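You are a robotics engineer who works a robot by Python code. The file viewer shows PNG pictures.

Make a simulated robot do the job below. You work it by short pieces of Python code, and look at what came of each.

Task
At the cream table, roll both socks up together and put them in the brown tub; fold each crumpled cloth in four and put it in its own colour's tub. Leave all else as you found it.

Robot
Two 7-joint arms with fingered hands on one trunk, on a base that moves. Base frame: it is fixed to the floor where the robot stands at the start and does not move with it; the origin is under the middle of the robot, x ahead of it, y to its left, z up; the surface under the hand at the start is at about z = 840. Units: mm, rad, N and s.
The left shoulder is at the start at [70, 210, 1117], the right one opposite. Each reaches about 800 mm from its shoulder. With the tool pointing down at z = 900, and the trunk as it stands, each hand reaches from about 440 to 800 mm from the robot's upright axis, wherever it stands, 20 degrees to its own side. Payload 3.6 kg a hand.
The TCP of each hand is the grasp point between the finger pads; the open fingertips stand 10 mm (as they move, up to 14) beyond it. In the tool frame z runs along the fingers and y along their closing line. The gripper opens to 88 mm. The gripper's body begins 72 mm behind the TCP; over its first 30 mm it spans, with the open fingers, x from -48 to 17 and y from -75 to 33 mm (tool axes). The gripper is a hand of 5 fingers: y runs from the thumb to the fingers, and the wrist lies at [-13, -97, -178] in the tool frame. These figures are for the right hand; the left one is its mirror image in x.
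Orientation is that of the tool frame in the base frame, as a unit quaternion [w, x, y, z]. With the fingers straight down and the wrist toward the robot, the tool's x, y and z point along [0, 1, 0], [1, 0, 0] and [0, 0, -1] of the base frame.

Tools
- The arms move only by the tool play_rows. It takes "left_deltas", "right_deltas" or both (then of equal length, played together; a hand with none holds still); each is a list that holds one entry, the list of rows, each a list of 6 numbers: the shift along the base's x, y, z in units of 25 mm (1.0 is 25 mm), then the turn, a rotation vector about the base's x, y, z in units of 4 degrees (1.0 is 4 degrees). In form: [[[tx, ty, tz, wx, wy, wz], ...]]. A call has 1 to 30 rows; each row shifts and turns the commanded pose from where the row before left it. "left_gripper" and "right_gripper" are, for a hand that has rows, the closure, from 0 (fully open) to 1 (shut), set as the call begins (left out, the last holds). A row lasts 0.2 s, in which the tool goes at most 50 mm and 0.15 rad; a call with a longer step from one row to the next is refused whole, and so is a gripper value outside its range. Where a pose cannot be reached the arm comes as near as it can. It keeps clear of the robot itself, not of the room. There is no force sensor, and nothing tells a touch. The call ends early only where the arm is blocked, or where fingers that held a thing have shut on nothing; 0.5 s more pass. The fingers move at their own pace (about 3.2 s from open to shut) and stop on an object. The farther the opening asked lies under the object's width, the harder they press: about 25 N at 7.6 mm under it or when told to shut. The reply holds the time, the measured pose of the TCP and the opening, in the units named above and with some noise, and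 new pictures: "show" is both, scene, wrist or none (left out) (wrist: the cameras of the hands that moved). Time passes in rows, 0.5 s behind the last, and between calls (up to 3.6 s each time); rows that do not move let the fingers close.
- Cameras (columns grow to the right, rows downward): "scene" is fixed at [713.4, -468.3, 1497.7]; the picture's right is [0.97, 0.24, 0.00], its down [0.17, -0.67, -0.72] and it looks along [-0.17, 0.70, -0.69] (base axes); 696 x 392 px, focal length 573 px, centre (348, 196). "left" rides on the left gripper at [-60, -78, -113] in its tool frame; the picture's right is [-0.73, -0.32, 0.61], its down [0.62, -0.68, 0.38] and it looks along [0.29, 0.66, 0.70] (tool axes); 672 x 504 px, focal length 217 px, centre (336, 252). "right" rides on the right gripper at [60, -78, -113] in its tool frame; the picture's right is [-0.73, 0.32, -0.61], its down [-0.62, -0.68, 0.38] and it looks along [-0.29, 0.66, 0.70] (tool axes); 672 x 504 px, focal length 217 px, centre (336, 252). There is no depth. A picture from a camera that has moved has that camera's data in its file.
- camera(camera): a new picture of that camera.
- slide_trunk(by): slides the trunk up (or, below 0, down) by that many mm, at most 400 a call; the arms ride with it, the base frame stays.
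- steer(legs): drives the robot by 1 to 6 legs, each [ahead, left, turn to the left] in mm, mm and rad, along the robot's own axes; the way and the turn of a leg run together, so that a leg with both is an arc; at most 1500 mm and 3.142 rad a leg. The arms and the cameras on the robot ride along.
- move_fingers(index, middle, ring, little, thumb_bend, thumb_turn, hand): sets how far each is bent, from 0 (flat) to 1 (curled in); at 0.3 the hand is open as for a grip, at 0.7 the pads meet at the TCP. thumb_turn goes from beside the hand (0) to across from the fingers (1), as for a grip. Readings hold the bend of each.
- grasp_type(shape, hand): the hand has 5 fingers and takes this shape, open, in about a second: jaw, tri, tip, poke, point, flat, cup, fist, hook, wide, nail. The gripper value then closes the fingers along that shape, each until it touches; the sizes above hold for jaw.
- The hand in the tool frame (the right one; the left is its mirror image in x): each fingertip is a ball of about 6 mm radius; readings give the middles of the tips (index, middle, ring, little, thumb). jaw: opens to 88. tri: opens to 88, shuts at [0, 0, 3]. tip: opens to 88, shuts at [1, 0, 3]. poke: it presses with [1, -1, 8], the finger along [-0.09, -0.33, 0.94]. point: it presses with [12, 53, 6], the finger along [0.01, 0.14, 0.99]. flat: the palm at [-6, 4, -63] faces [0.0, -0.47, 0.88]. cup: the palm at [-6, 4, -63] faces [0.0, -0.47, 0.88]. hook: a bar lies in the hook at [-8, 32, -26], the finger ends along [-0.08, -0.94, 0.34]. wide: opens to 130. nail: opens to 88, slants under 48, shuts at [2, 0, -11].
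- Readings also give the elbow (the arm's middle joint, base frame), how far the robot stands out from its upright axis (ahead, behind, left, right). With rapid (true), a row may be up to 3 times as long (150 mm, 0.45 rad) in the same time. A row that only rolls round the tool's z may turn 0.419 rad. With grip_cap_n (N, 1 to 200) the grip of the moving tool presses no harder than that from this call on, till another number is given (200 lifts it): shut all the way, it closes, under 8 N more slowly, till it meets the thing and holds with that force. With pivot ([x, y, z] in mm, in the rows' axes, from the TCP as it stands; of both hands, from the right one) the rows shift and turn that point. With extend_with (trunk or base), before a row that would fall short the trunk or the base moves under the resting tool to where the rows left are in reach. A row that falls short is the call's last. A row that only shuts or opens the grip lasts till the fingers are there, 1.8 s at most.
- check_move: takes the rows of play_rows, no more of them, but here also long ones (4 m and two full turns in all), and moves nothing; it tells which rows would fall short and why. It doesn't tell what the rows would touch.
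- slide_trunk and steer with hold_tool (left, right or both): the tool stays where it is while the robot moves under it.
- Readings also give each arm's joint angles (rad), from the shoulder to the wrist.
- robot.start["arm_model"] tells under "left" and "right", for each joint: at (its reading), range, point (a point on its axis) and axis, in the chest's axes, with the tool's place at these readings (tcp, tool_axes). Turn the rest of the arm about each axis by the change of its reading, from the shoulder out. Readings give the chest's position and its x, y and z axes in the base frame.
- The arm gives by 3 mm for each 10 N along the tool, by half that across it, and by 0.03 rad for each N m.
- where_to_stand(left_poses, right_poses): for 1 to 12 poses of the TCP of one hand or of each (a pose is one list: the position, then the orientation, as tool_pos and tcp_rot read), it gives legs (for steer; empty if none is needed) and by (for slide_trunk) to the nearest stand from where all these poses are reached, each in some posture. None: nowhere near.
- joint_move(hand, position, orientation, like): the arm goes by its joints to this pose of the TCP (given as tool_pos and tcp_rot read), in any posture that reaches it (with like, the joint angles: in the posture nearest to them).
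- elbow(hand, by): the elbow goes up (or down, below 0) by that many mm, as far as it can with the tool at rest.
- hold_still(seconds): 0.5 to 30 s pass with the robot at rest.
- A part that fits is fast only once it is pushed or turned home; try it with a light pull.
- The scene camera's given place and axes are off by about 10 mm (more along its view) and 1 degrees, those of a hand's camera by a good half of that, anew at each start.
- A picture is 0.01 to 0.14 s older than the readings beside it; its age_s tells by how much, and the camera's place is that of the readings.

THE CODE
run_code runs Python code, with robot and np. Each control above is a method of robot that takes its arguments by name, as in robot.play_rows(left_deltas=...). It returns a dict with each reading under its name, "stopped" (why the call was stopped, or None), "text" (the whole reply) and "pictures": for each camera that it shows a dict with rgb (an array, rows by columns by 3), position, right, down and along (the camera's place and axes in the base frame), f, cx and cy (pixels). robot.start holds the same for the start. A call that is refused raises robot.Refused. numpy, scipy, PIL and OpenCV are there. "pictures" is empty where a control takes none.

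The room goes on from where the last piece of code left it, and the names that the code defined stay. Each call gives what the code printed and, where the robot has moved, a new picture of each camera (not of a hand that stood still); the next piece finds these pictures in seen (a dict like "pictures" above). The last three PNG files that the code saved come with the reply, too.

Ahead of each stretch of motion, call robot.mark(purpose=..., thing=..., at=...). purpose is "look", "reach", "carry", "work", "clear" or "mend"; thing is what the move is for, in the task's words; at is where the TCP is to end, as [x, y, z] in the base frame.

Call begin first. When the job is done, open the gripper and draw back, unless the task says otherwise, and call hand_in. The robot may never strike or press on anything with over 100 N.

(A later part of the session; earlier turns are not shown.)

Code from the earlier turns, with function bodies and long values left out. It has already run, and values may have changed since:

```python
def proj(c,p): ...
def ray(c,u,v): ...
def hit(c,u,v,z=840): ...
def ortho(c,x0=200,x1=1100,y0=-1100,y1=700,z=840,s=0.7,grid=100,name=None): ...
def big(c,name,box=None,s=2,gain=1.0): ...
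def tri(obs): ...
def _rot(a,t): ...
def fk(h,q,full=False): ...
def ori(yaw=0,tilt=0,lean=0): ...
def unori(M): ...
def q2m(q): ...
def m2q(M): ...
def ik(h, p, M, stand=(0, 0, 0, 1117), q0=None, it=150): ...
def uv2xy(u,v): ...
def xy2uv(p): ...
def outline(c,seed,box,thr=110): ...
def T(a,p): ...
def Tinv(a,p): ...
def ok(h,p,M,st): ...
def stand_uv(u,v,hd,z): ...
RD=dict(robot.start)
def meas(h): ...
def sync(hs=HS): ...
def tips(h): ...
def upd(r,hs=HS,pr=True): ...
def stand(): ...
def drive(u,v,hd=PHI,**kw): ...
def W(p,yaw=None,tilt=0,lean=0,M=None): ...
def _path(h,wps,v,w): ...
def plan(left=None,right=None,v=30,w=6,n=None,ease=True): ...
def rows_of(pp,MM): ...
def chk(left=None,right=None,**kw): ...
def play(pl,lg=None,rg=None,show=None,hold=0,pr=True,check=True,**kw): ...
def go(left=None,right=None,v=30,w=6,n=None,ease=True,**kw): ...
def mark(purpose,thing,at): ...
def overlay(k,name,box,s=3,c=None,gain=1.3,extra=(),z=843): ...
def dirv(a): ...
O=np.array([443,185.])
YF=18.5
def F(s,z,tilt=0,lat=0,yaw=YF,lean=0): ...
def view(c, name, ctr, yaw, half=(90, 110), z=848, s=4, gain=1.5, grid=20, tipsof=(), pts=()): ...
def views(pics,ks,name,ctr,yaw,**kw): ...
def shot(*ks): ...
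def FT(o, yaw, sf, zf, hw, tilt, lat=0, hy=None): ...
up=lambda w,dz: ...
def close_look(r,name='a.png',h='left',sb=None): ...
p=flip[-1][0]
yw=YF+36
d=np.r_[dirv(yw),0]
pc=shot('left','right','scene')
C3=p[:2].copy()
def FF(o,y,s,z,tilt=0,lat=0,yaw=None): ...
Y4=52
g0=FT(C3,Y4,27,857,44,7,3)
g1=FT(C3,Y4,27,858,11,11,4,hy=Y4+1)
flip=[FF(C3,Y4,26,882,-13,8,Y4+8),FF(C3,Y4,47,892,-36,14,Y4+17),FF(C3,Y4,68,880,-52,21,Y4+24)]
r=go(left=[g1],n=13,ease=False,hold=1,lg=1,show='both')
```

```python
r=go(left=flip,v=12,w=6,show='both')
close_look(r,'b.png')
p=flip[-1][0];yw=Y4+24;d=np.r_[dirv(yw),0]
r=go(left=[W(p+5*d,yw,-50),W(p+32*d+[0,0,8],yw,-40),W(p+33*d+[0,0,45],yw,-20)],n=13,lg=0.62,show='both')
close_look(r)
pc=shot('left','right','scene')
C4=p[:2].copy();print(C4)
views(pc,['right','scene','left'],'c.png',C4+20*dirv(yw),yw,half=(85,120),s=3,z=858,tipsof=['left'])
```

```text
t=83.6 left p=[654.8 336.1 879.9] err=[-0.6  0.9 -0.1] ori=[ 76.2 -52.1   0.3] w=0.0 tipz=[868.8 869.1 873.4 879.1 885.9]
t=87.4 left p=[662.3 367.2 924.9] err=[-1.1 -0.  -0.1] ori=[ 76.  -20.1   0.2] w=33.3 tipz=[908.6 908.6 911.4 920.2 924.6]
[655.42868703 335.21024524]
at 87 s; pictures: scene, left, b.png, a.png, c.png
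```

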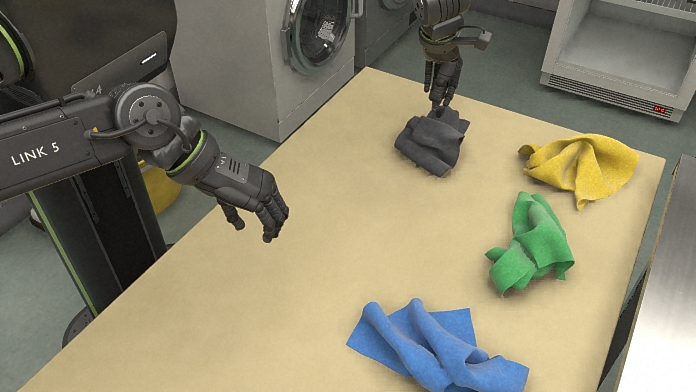

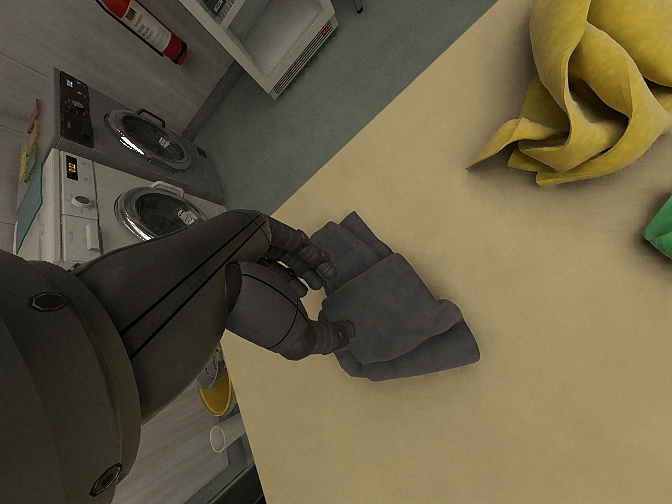

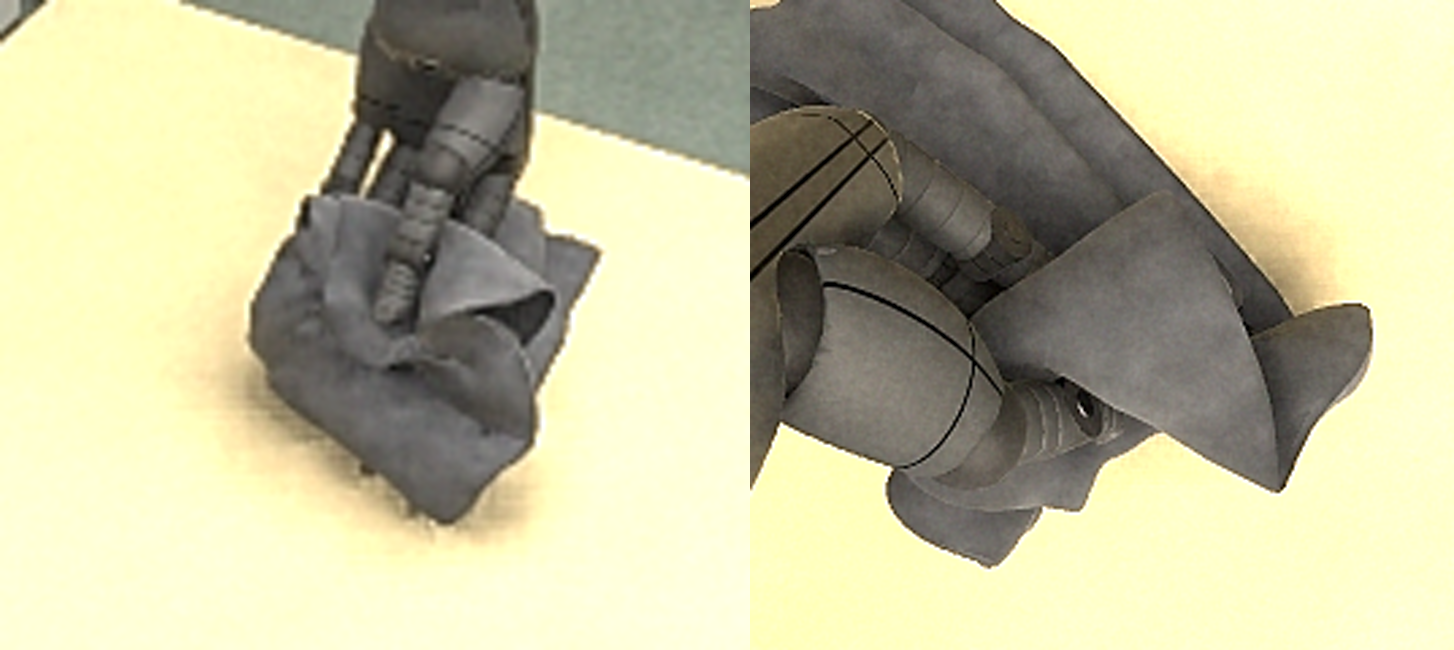

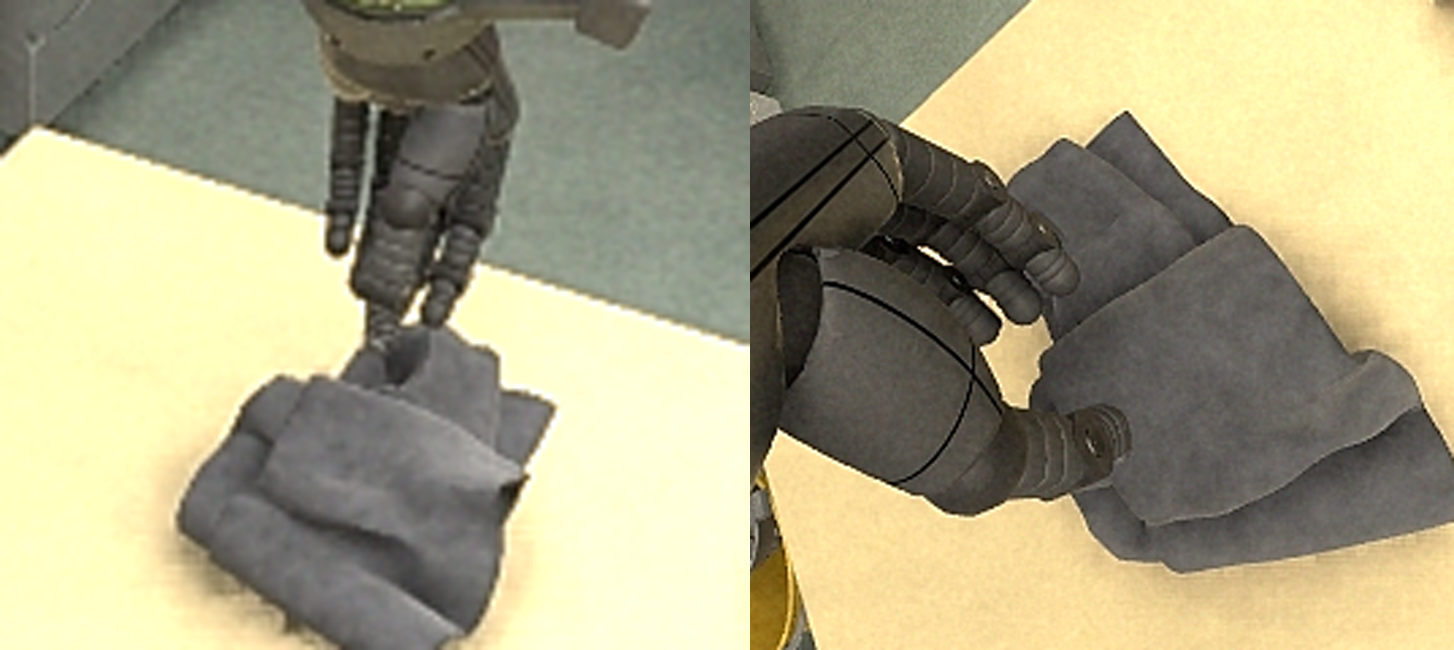

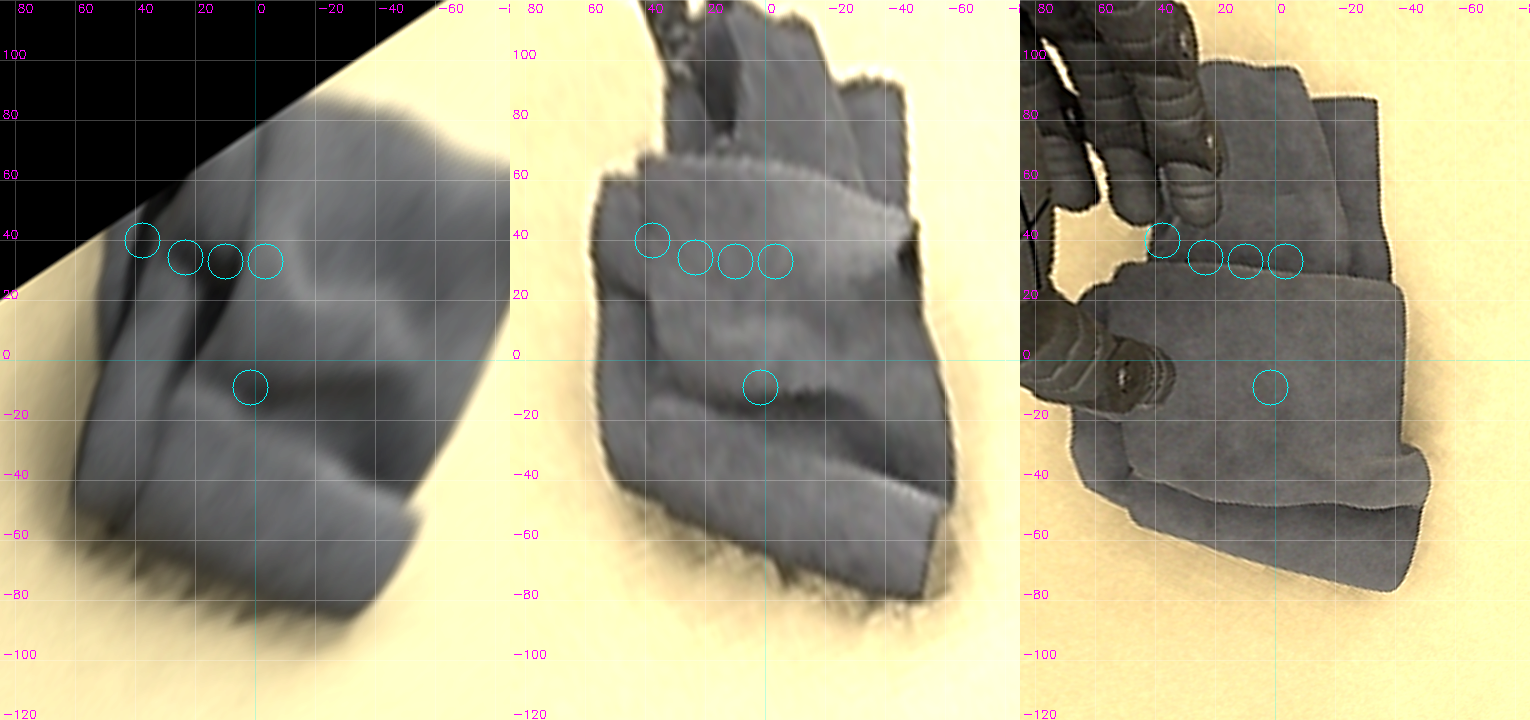

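```python
Y5=75;C5=C4+20*dirv(76)
g0=FT(C5,Y5,-6,870,25,4,0);g1=FT(C5,Y5,-8,869,11,8,0)
flip=[FF(C5,Y5,-32,892,0,0),FF(C5,Y5,-52,902,-22,0),FF(C5,Y5,-45,897,-45,0),FF(C5,Y5,-24,881,-58,1)]
chk(left=[up(g0,38),g0,g1]+flip,v=14)
mark('work','roll both socks',flip[-1][0])
r=go(left=[up(g0,38),g0],v=12,lg=0.56,show='both');close_look(r,'b.png')
r=go(left=[g1],n=6,ease=False,hold=2,lg=1,show='both')
close_look(r);print(RD['left_fingertips'])
```

```text
21 rows: every row is in reach
left fingertips at the last pose, as now bent (base frame): [[660.0, 340.0, 861.0], [646.0, 344.0, 861.0], [633.0, 350.0, 861.0], [623.0, 363.0, 865.0], [649.0, 319.0, 899.0]]
Traceback (most recent call last):
  File "code31", line 7, in <module>
    r=go(left=[up(g0,38),g0],v=12,lg=0.56,show='both');close_look(r,'b.png')
  File "code7", line 80, in go
    return play(plan(left,right,v,w,n,ease),**kw)
  File "code7", line 69, in play
    if not c['text'].startswith('every row is in reach'): raise RuntimeError(c['text'])
                                                          ^^^^^^^^^^^^^^^^^^^^^^^^^^^^^
RuntimeError: left hand would fall short: row 5 (row 5: joint 3, 6 at its end (1 is at the shoulder); short by 4.0 mm and 0.052 rad; another posture of the arm reaches the last pose; with extend_with the robot looks for a place from which the rows are in reach)
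left fingertips at the last pose, as now bent (base frame): [[662.0, 345.0, 870.0], [649.0, 349.0, 870.0], [635.0, 353.0, 873.0], [623.0, 358.0, 883.0], [646.0, 303.0, 867.0]]
at 87 s; pictures: scene
```

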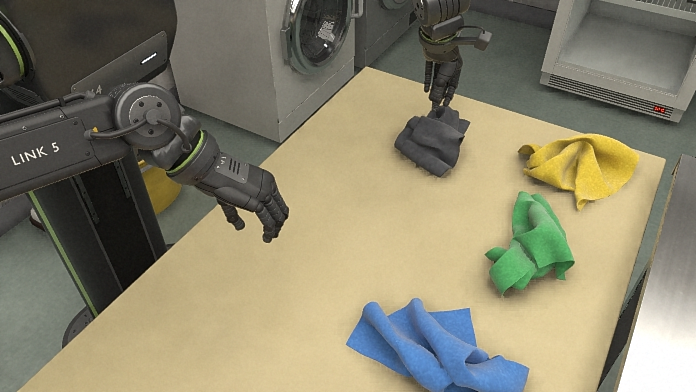

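```python
g0=FT(C5,Y5,-6,869.5,25,2,0,hy=70);g1=FT(C5,Y5,-8,868.5,11,5,0,hy=70)
hv=FF(C5,Y5,-29,910,-5,0,71)
c=chk(left=[hv,g0],v=12)
r=go(left=[hv,g0],v=12,lg=0.56,show='both');close_look(r,'b.png')
r=go(left=[g1],n=6,ease=False,hold=2,lg=1,show='both')
close_look(r);print(RD['left_fingertips'])
```

```text
9 rows: every row is in reach
left fingertips at the last pose, as now bent (base frame): [[664.0, 344.0, 869.0], [651.0, 349.0, 869.0], [638.0, 355.0, 872.0], [626.0, 360.0, 883.0], [644.0, 304.0, 869.0]]
t=90.5 left p=[651.7 325.1 871.6] err=[-0.5  0.5 -0. ] ori=[70.   2.1  0.4] w=38.2 tipz=[863.  863.4 867.2 876.9 862.2]
t=92.9 left p=[654.5 336.  870.7] err=[-0.8 -0.1  0.2] ori=[69.9  5.1 -0. ] w=0.0 tipz=[860.8 861.7 865.2 874.3 860. ]
[[-6.7, 2.9, 4.2], [9.8, 3.2, 3.3], [24.5, -1.4, -0.6], [35.2, 0.0, -9.7], [0.2, -8.3, 4.0]]
at 93 s; pictures: scene, left, b.png, a.png
```

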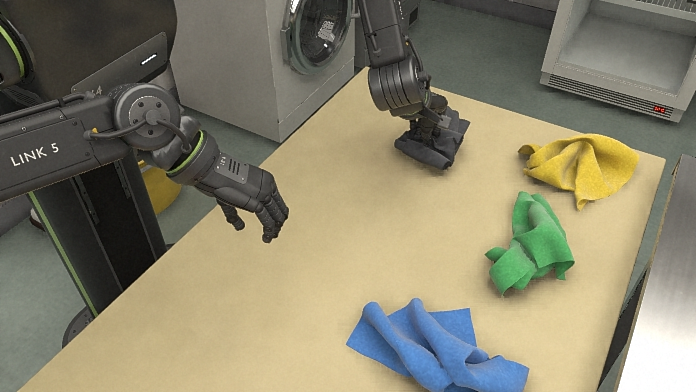

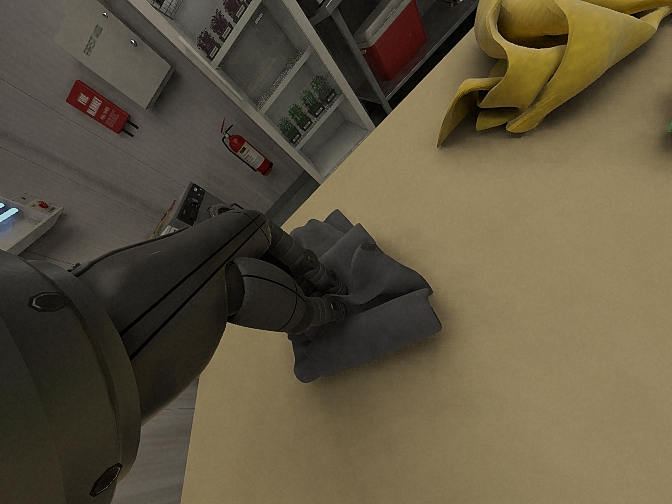

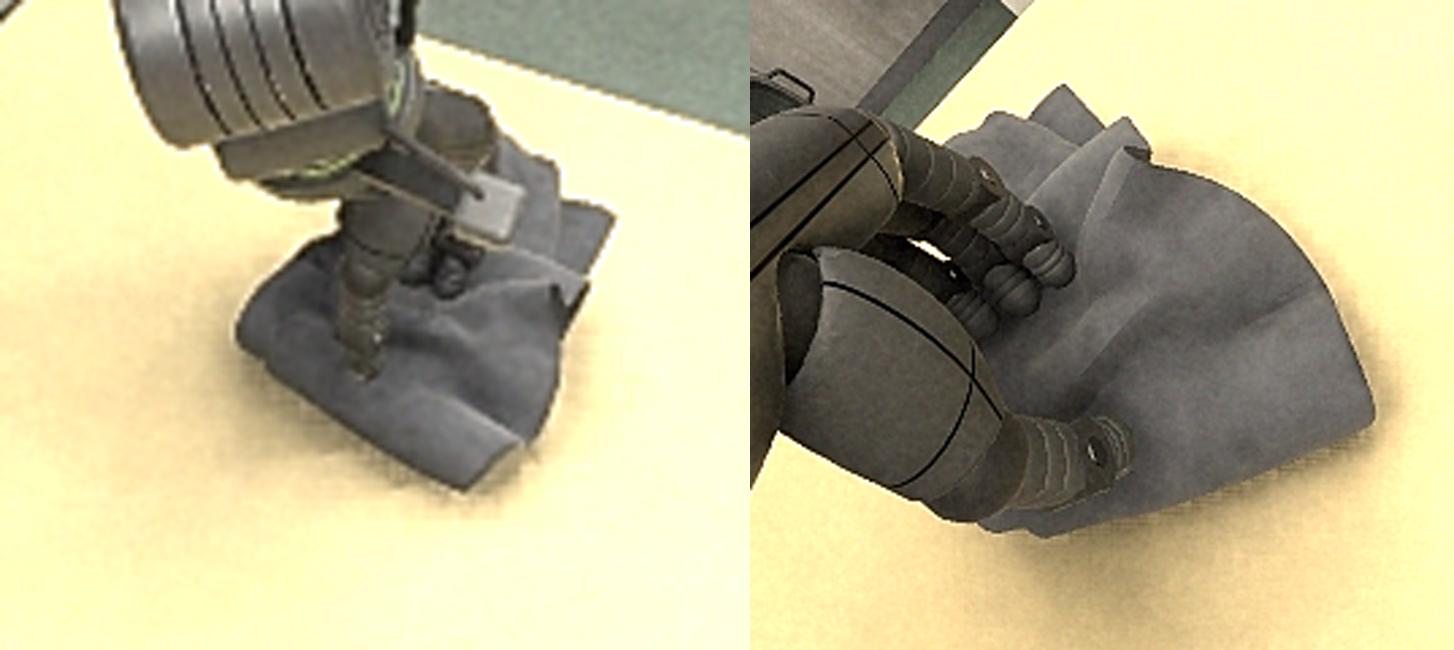

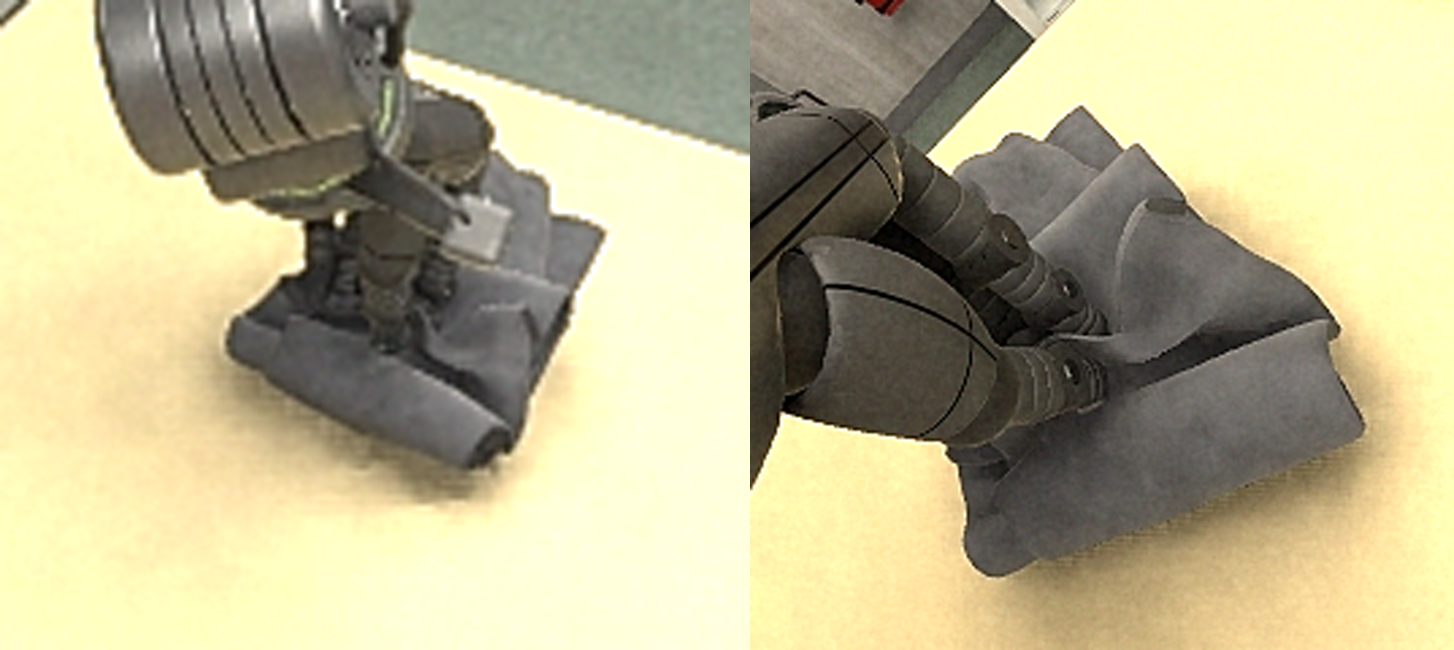

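```python
def TT(o,y,st,zt,sf,zf,lat=0,hy=None):
    # TCP pose from thumb-tip and finger-tip centres
    t=np.arctan2(zf-zt,sf-st);s=(st+sf)/2-3*np.sin(t);z=(zt+zf)/2+3*np.cos(t)
    return W([*(o+s*dirv(y)+lat*dirv(y+90)),z],y if hy is None else hy,np.degrees(t))
def cl(dist): return float(np.clip(1-(dist-12.5)/88,0,1))
mark('mend','slack in the sock roll',FF(C5,Y5,-110,880)[0])
r=go(left=[TT(C5,Y5,-57,868,-8,869,0,70)],n=7,ease=False,lg=cl(52))
r=go(left=[FF(C5,Y5,-25,905,-4,0,72),FF(C5,Y5,10,908,-8,0,74),FF(C5,Y5,19,895,-8,0,74)],v=14,lg=cl(56),show='both')
close_look(r,'b.png')
pc=shot('left','right','scene')
views(pc,['right','scene','left'],'c.png',C5,Y5,half=(85,120),s=3,z=865,tipsof=['left'])
```

```text
t=94.9 left p=[651.5 324.2 870.8] err=[-0.3  1.  -0.7] ori=[70.   1.5  0.1] w=39.8 tipz=[862.7 863.1 866.  876.  860.7]
t=97.0 left p=[665.1 374.4 894. ] err=[-0.1  1.4 -1. ] ori=[74.1 -7.9  0.1] w=42.5 tipz=[881.2 880.1 884.8 895.  889.6]
at 97 s; pictures: scene, left, b.png, c.png
```

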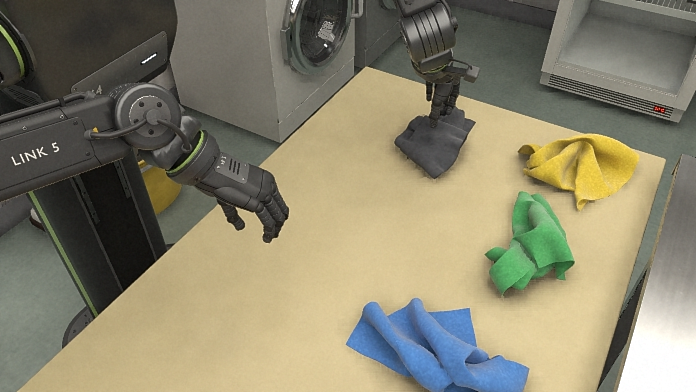

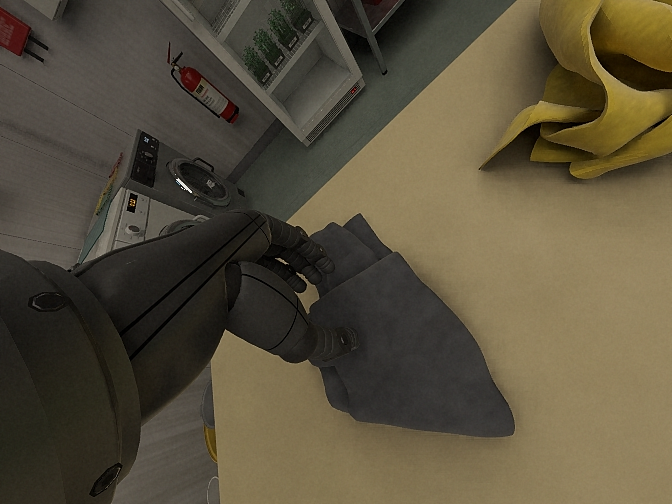

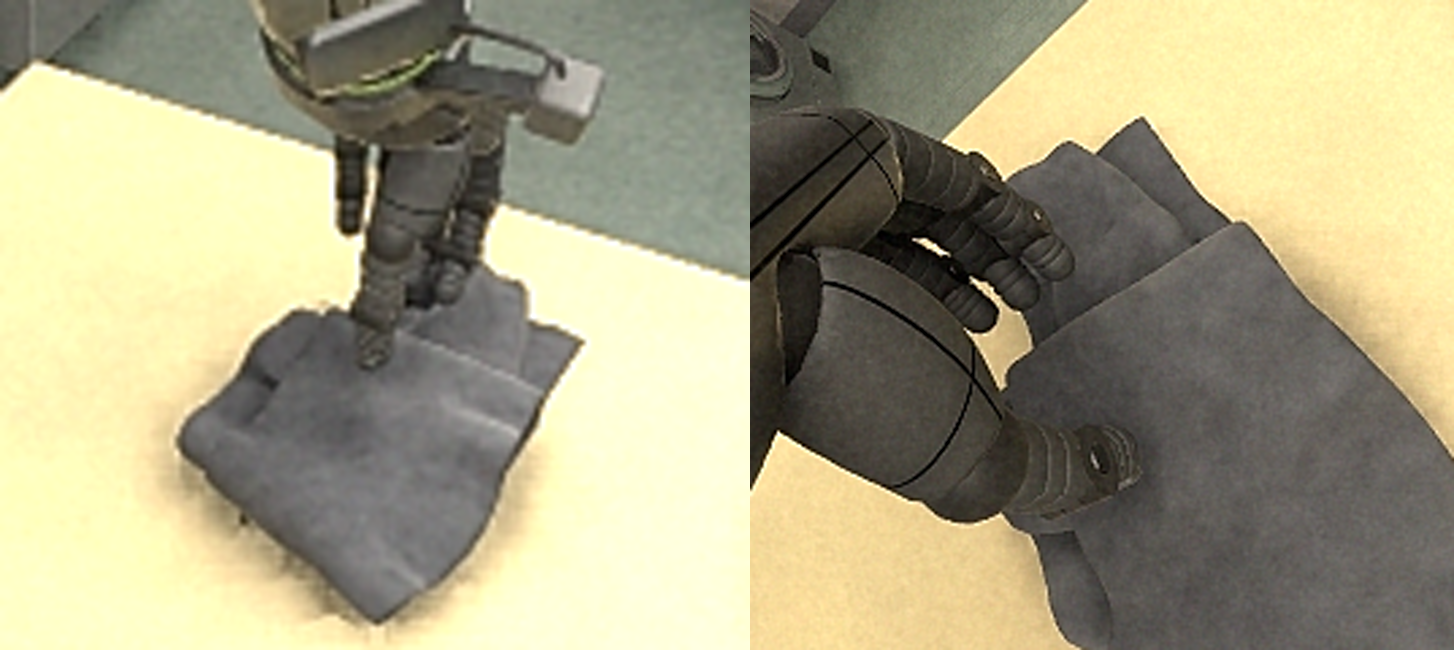

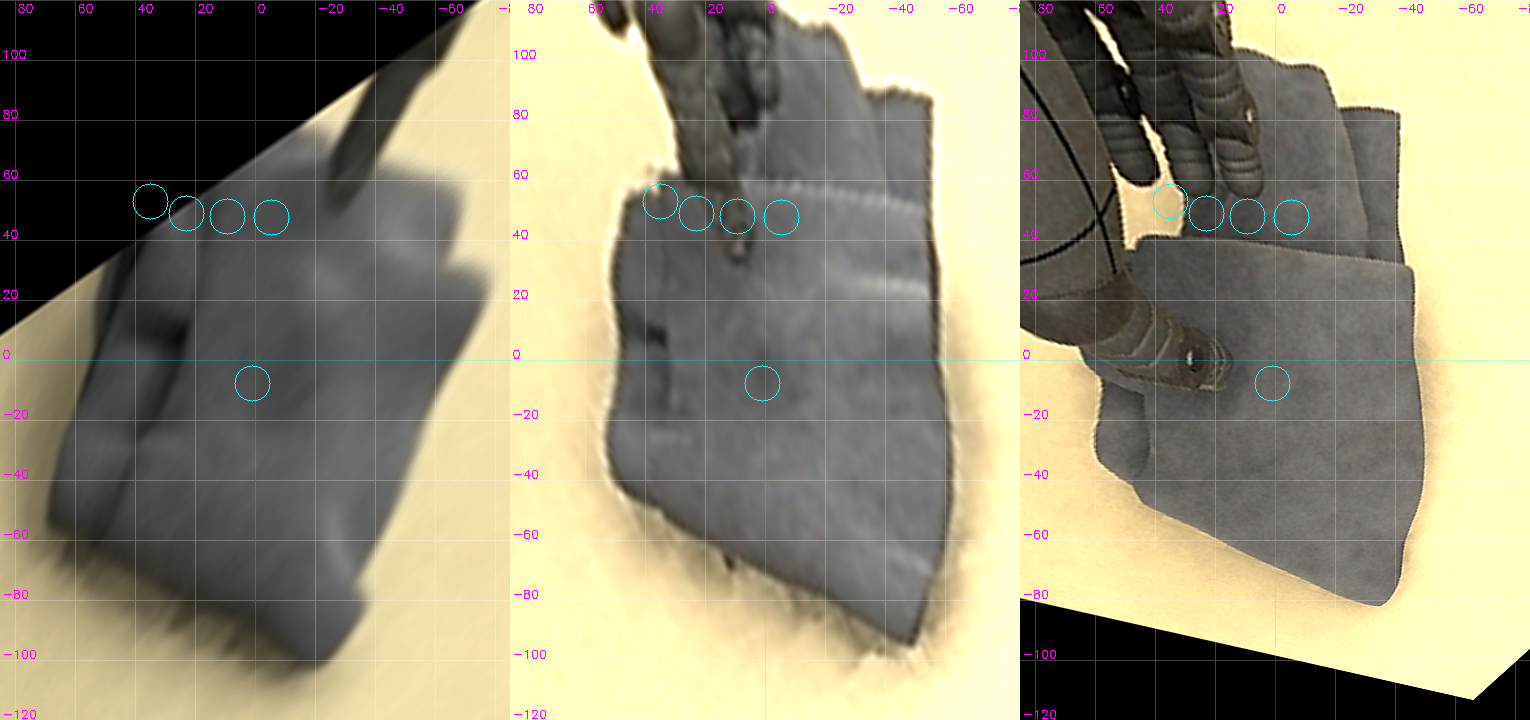

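```python
g0=TT(C5,Y5,-7,865,47,859,0,74);g1=TT(C5,Y5,-7,866,12,859,0,74)
print(unori(g0[1]),unori(g1[1]))
r=go(left=[g0],v=10)
r=go(left=[g1],n=7,ease=False,hold=2,lg=1,show='both')
close_look(r);print(RD['left_fingertips'])
```

```text
[74.         -6.34019175  0.        ] [ 74.         -20.22485943   0.        ]
t=98.4 left p=[664.9 375.4 864.2] err=[-0.6  1.1 -0.8] ori=[74.1 -6.4  0.2] w=42.7 tipz=[852.1 851.  855.8 866.1 858.3]
t=100.9 left p=[661.1 359.3 864.8] err=[-0.1  1.3 -0.5] ori=[ 74.2 -20.2   0.2] w=0.0 tipz=[853.6 853.5 859.2 868.  861. ]
[[-7.4, 3.6, 4.2], [9.6, 3.1, 4.5], [24.3, -0.9, 0.0], [35.7, -0.2, -9.6], [0.4, -15.6, 3.4]]
at 101 s; pictures: scene, left, a.png
```

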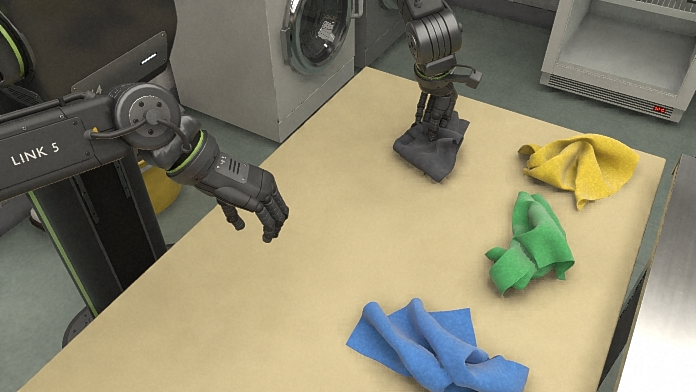

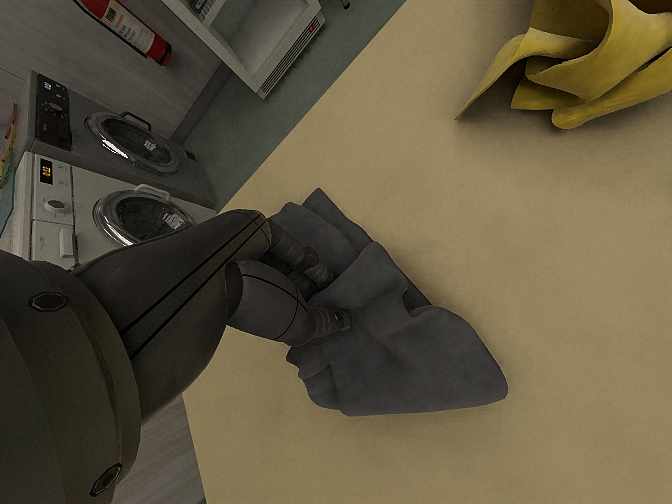

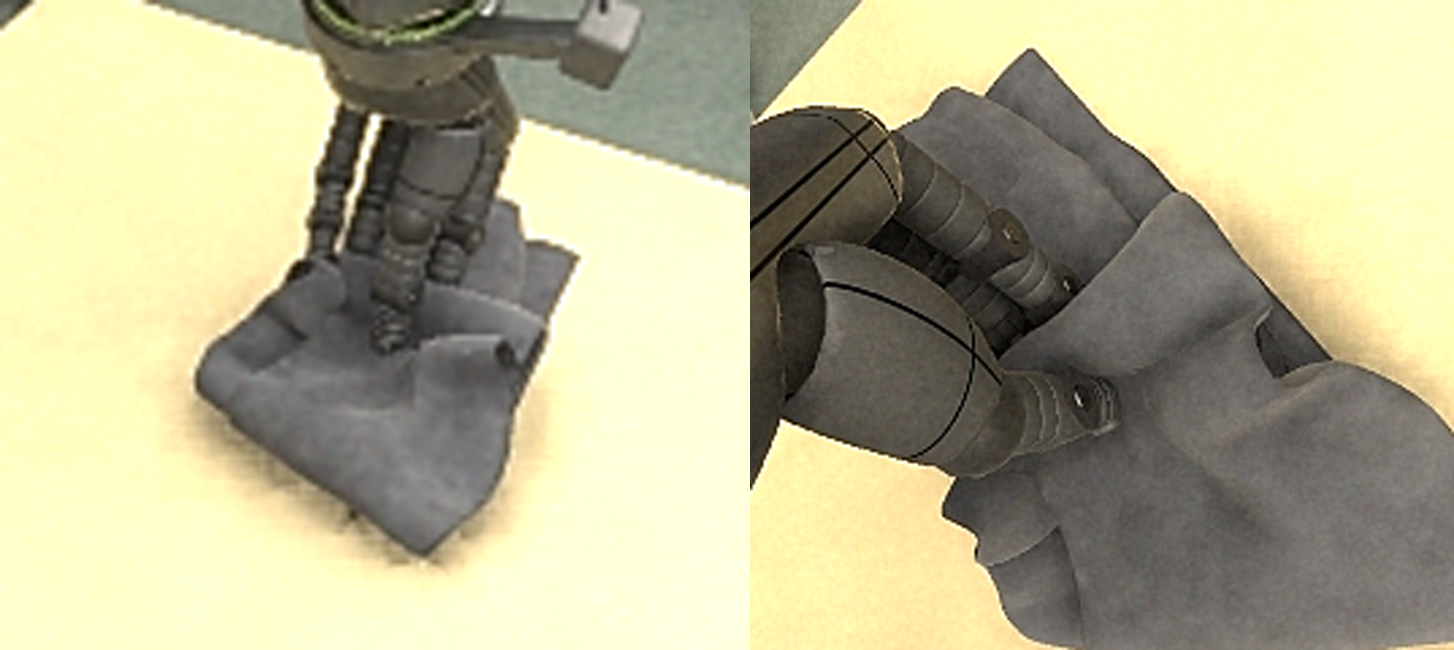

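```python
pth=[W([657,345,893],73,-35),W([643,298,905],66,-48),W([622,255,893],55,-55),W([617,248,876],52,-56)]
r=go(left=pth,v=13,show='both')
close_look(r)
pc=shot('left','scene')
views(pc,['scene','left'],'c.png',np.array([617,248.])+50*dirv(52),52,half=(110,150),s=2.5,z=850,tipsof=['left'])
```

```text
t=105.5 left p=[616.  249.9 875.3] err=[-1.   1.9 -0.7] ori=[ 52.2 -56.    0.3] w=0.0 tipz=[864.5 864.1 870.1 874.9 879.4]
at 106 s; pictures: scene, left, a.png, c.png
```

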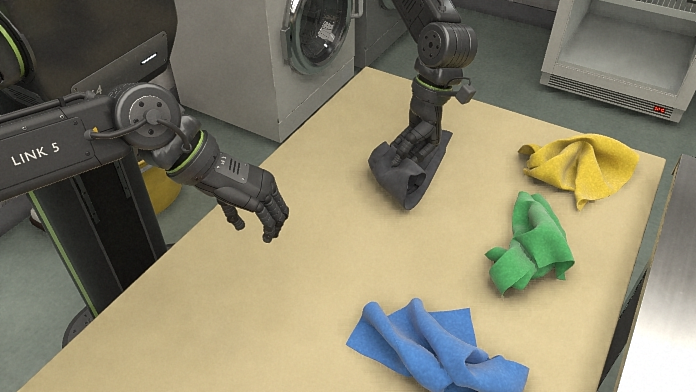

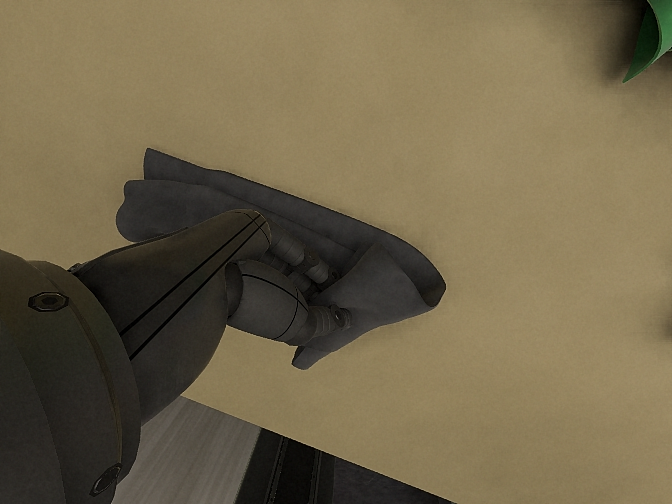

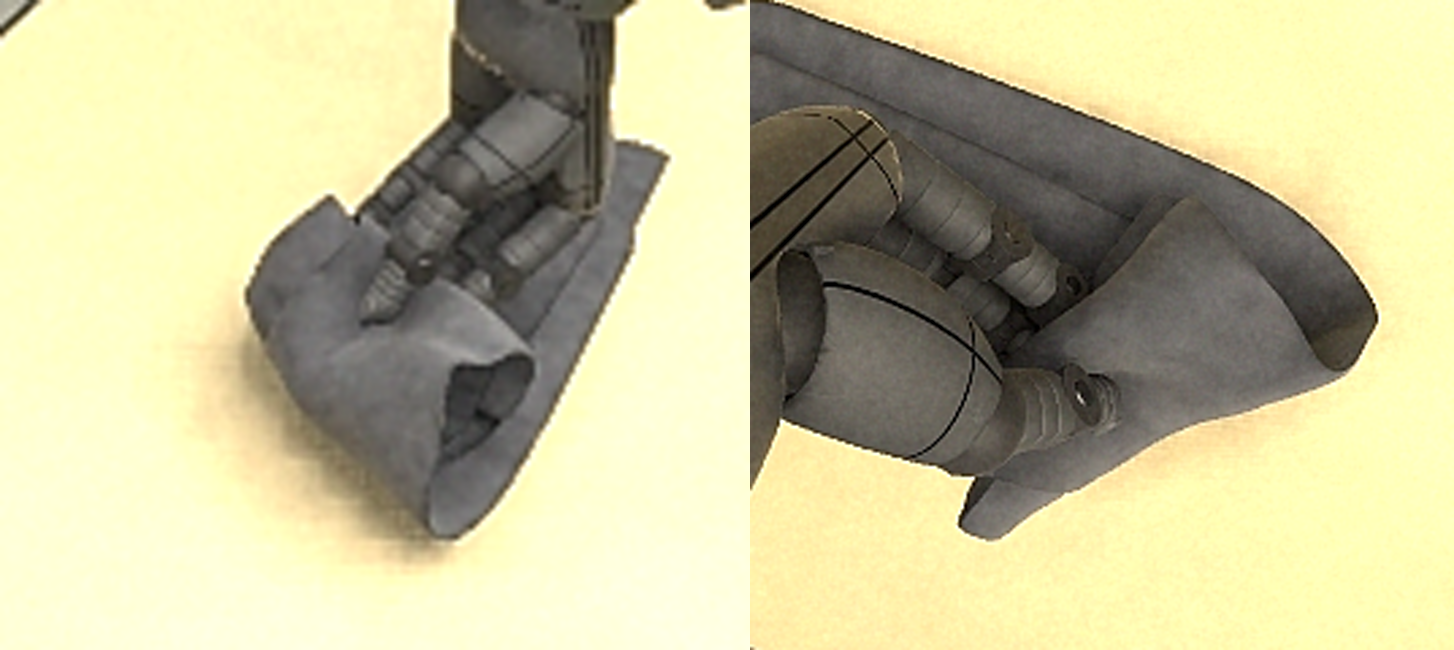

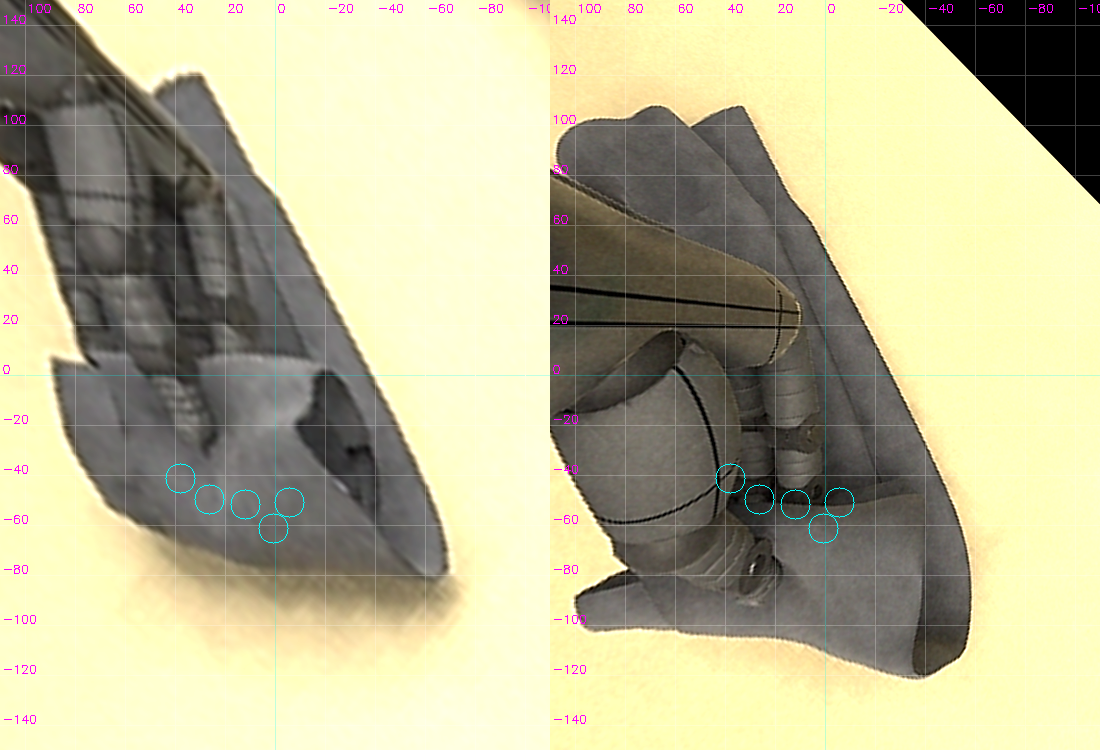

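```python
p=np.array([621,257,869.]);yw=60;d=np.r_[dirv(yw),0]
r=go(left=[W(p,yw,-54)],v=6)
r=go(left=[W(p+3*d+[0,0,1],yw,-52),W(p+32*d+[0,0,9],yw,-42),W(p+30*d+[0,0,48],yw,-20)],n=13,lg=0.64,show='both')
close_look(r)
pc=shot('left','right','scene')
C6=p[:2].copy()
views(pc,['right','scene','left'],'c.png',C6+20*dirv(yw),yw,half=(85,120),s=3,z=860,tipsof=['left'])
```

```text
t=111.4 left p=[620.4 258.8 868.6] err=[-0.6  1.8 -0.4] ori=[ 60.3 -54.    0.6] w=0.0 tipz=[857.7 857.3 863.5 868.6 872.3]
t=114.6 left p=[635.2 284.4 916.4] err=[-0.8  1.4 -0.6] ori=[ 60.2 -20.    0. ] w=32.0 tipz=[899.2 900.9 903.  911.1 916.6]
at 115 s; pictures: scene, left, a.png, c.png
```

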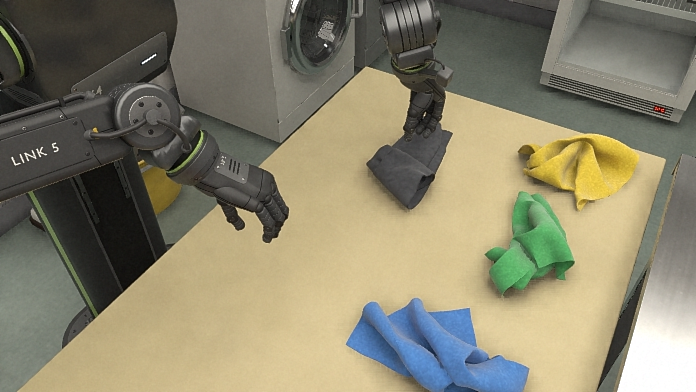

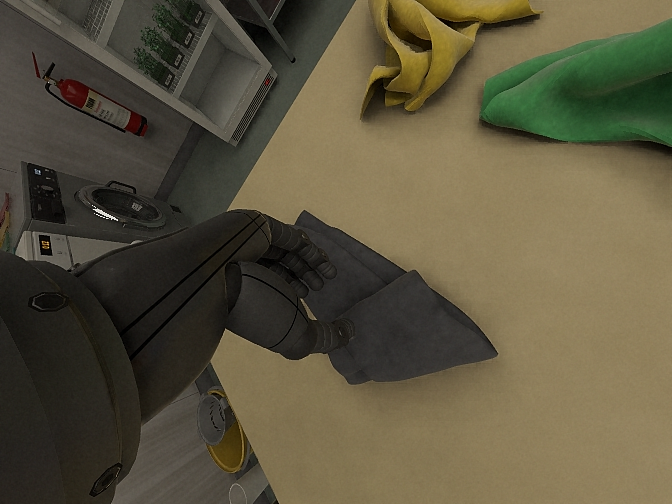

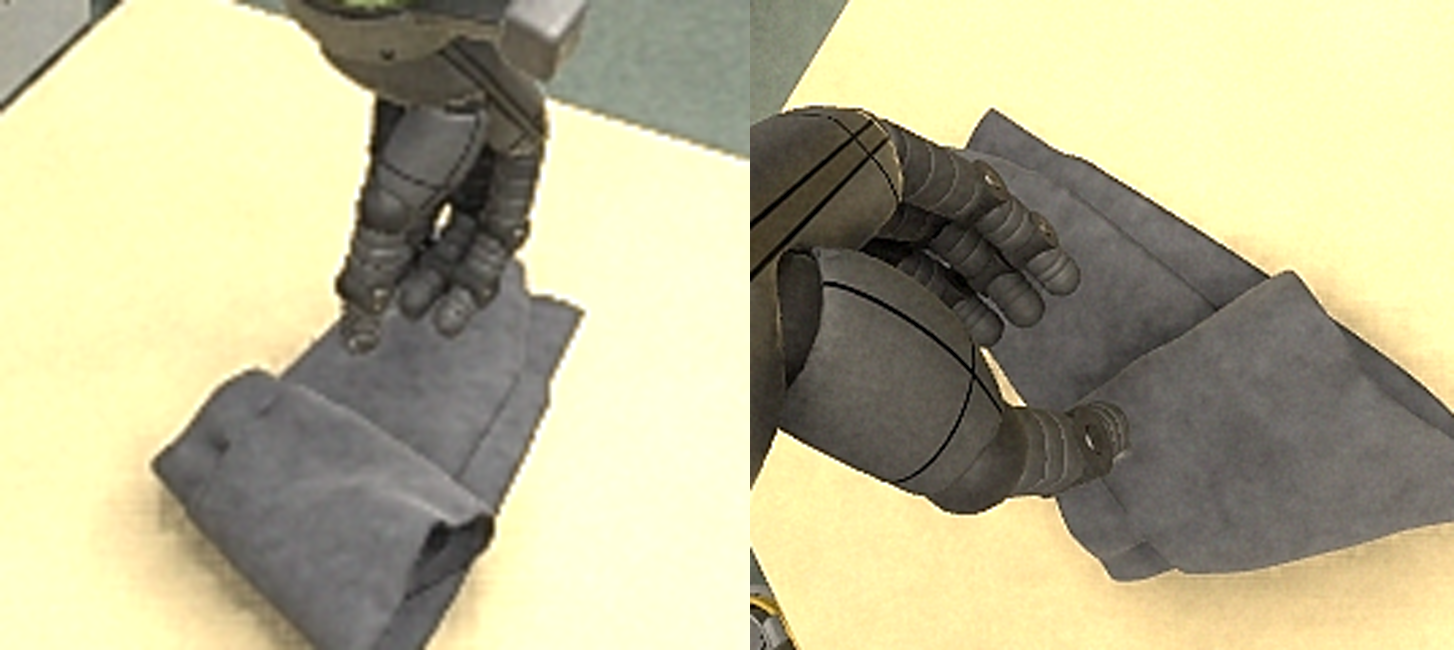

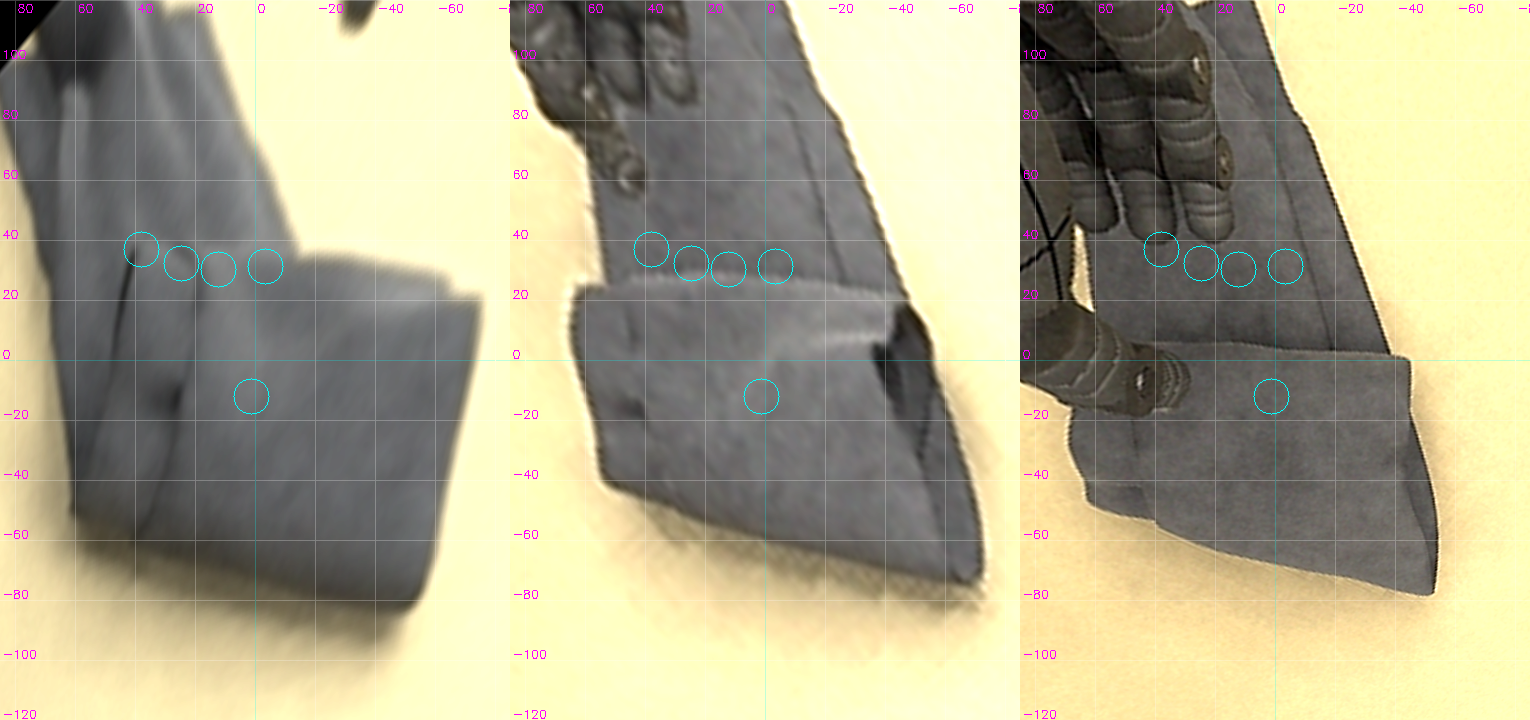

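```python
Y6=60;O6=C6+20*dirv(60)
g0=TT(O6,Y6,-76,847.5,-20,856,3,56);g1=TT(O6,Y6,-42,852,-21,856.5,3,56)
print(unori(g0[1]),unori(g1[1]))
flip=[FF(O6,Y6,-26,885,-14,5,61),FF(O6,Y6,-5,900,-40,11,70),FF(O6,Y6,6,886,-56,14,76),FF(O6,Y6,6,871,-57,14,77)]
chk(left=[up(g0,48),g0,g1]+flip,v=14)
mark('work','roll both socks',flip[-1][0])
r=go(left=[up(g0,48),g0],v=14,lg=cl(57))
r=go(left=[g1],n=7,ease=False,hold=2,lg=1,show='both')
close_look(r);print(RD['left_fingertips'])
```

```text
[56.          8.63080179  0.        ] [ 5.60000000e+01  1.20947571e+01 -3.18055468e-15]
24 rows: every row is in reach
left fingertips at the last pose, as now bent (base frame): [[628.0, 296.0, 850.0], [614.0, 299.0, 850.0], [602.0, 305.0, 851.0], [591.0, 317.0, 856.0], [618.0, 274.0, 889.0]]
t=117.2 left p=[602.4 234.4 857.4] err=[-1.8  0.5  2.7] ori=[56.1  9.3  0.2] w=45.0 tipz=[853.8 853.9 855.7 866.  844.7]
t=119.7 left p=[611.2 248.6 860.4] err=[-1.1  0.6  3.2] ori=[56.1 12.7  0. ] w=1.4 tipz=[852.5 852.8 854.9 864.2 848. ]
[[-4.8, 11.2, 4.5], [9.0, 9.4, 3.8], [23.2, 5.2, 0.7], [35.7, 4.0, -9.1], [-1.0, -10.1, 4.3]]
at 120 s; pictures: scene, left, a.png
```

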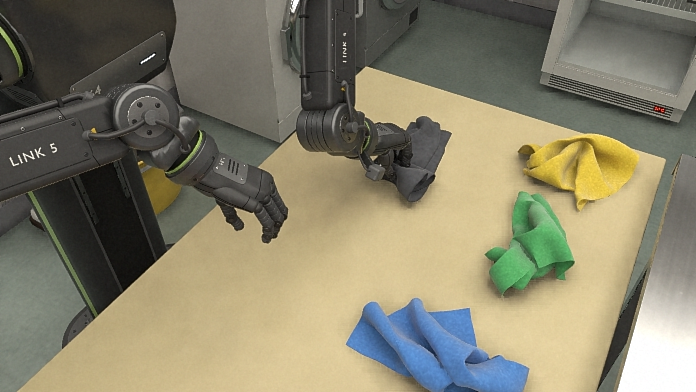

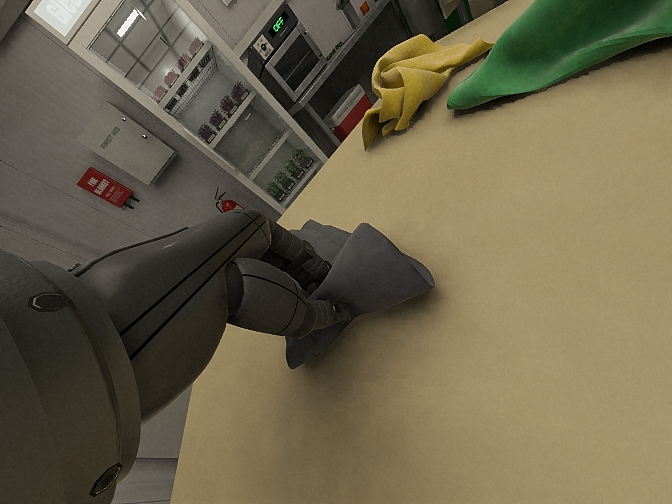

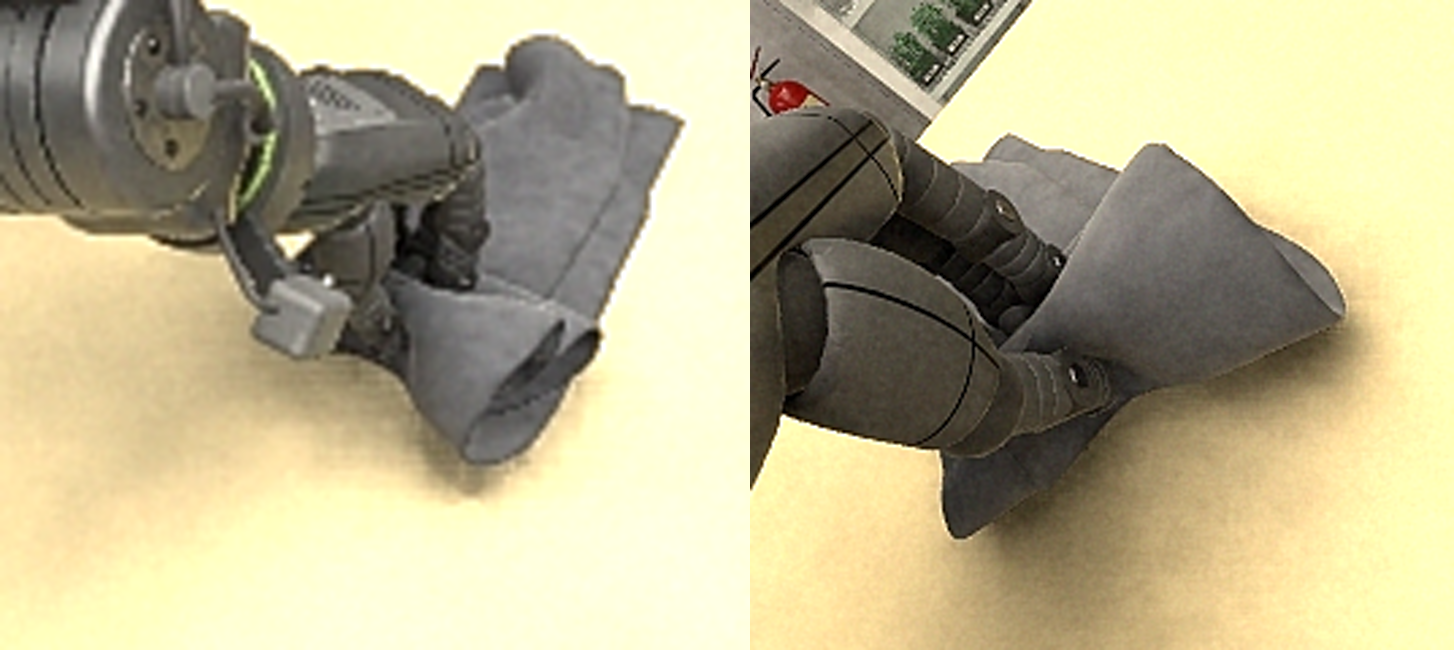

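```python
flip=[FF(O6,Y6,-25,885,-14,5,61),FF(O6,Y6,-2,900,-40,12,70),FF(O6,Y6,16,888,-56,17,76),FF(O6,Y6,16,874,-57,17,77)]
r=go(left=flip,v=12,w=6,show='both')
close_look(r,'b.png')
```

```text
t=127.4 left p=[623.9 298.2 874. ] err=[-0.4  1.5 -0. ] ori=[ 77.7 -56.9   0.6] w=0.5 tipz=[857.4 859.6 863.5 869.8 873. ]
at 127 s; pictures: scene, left, b.png
```

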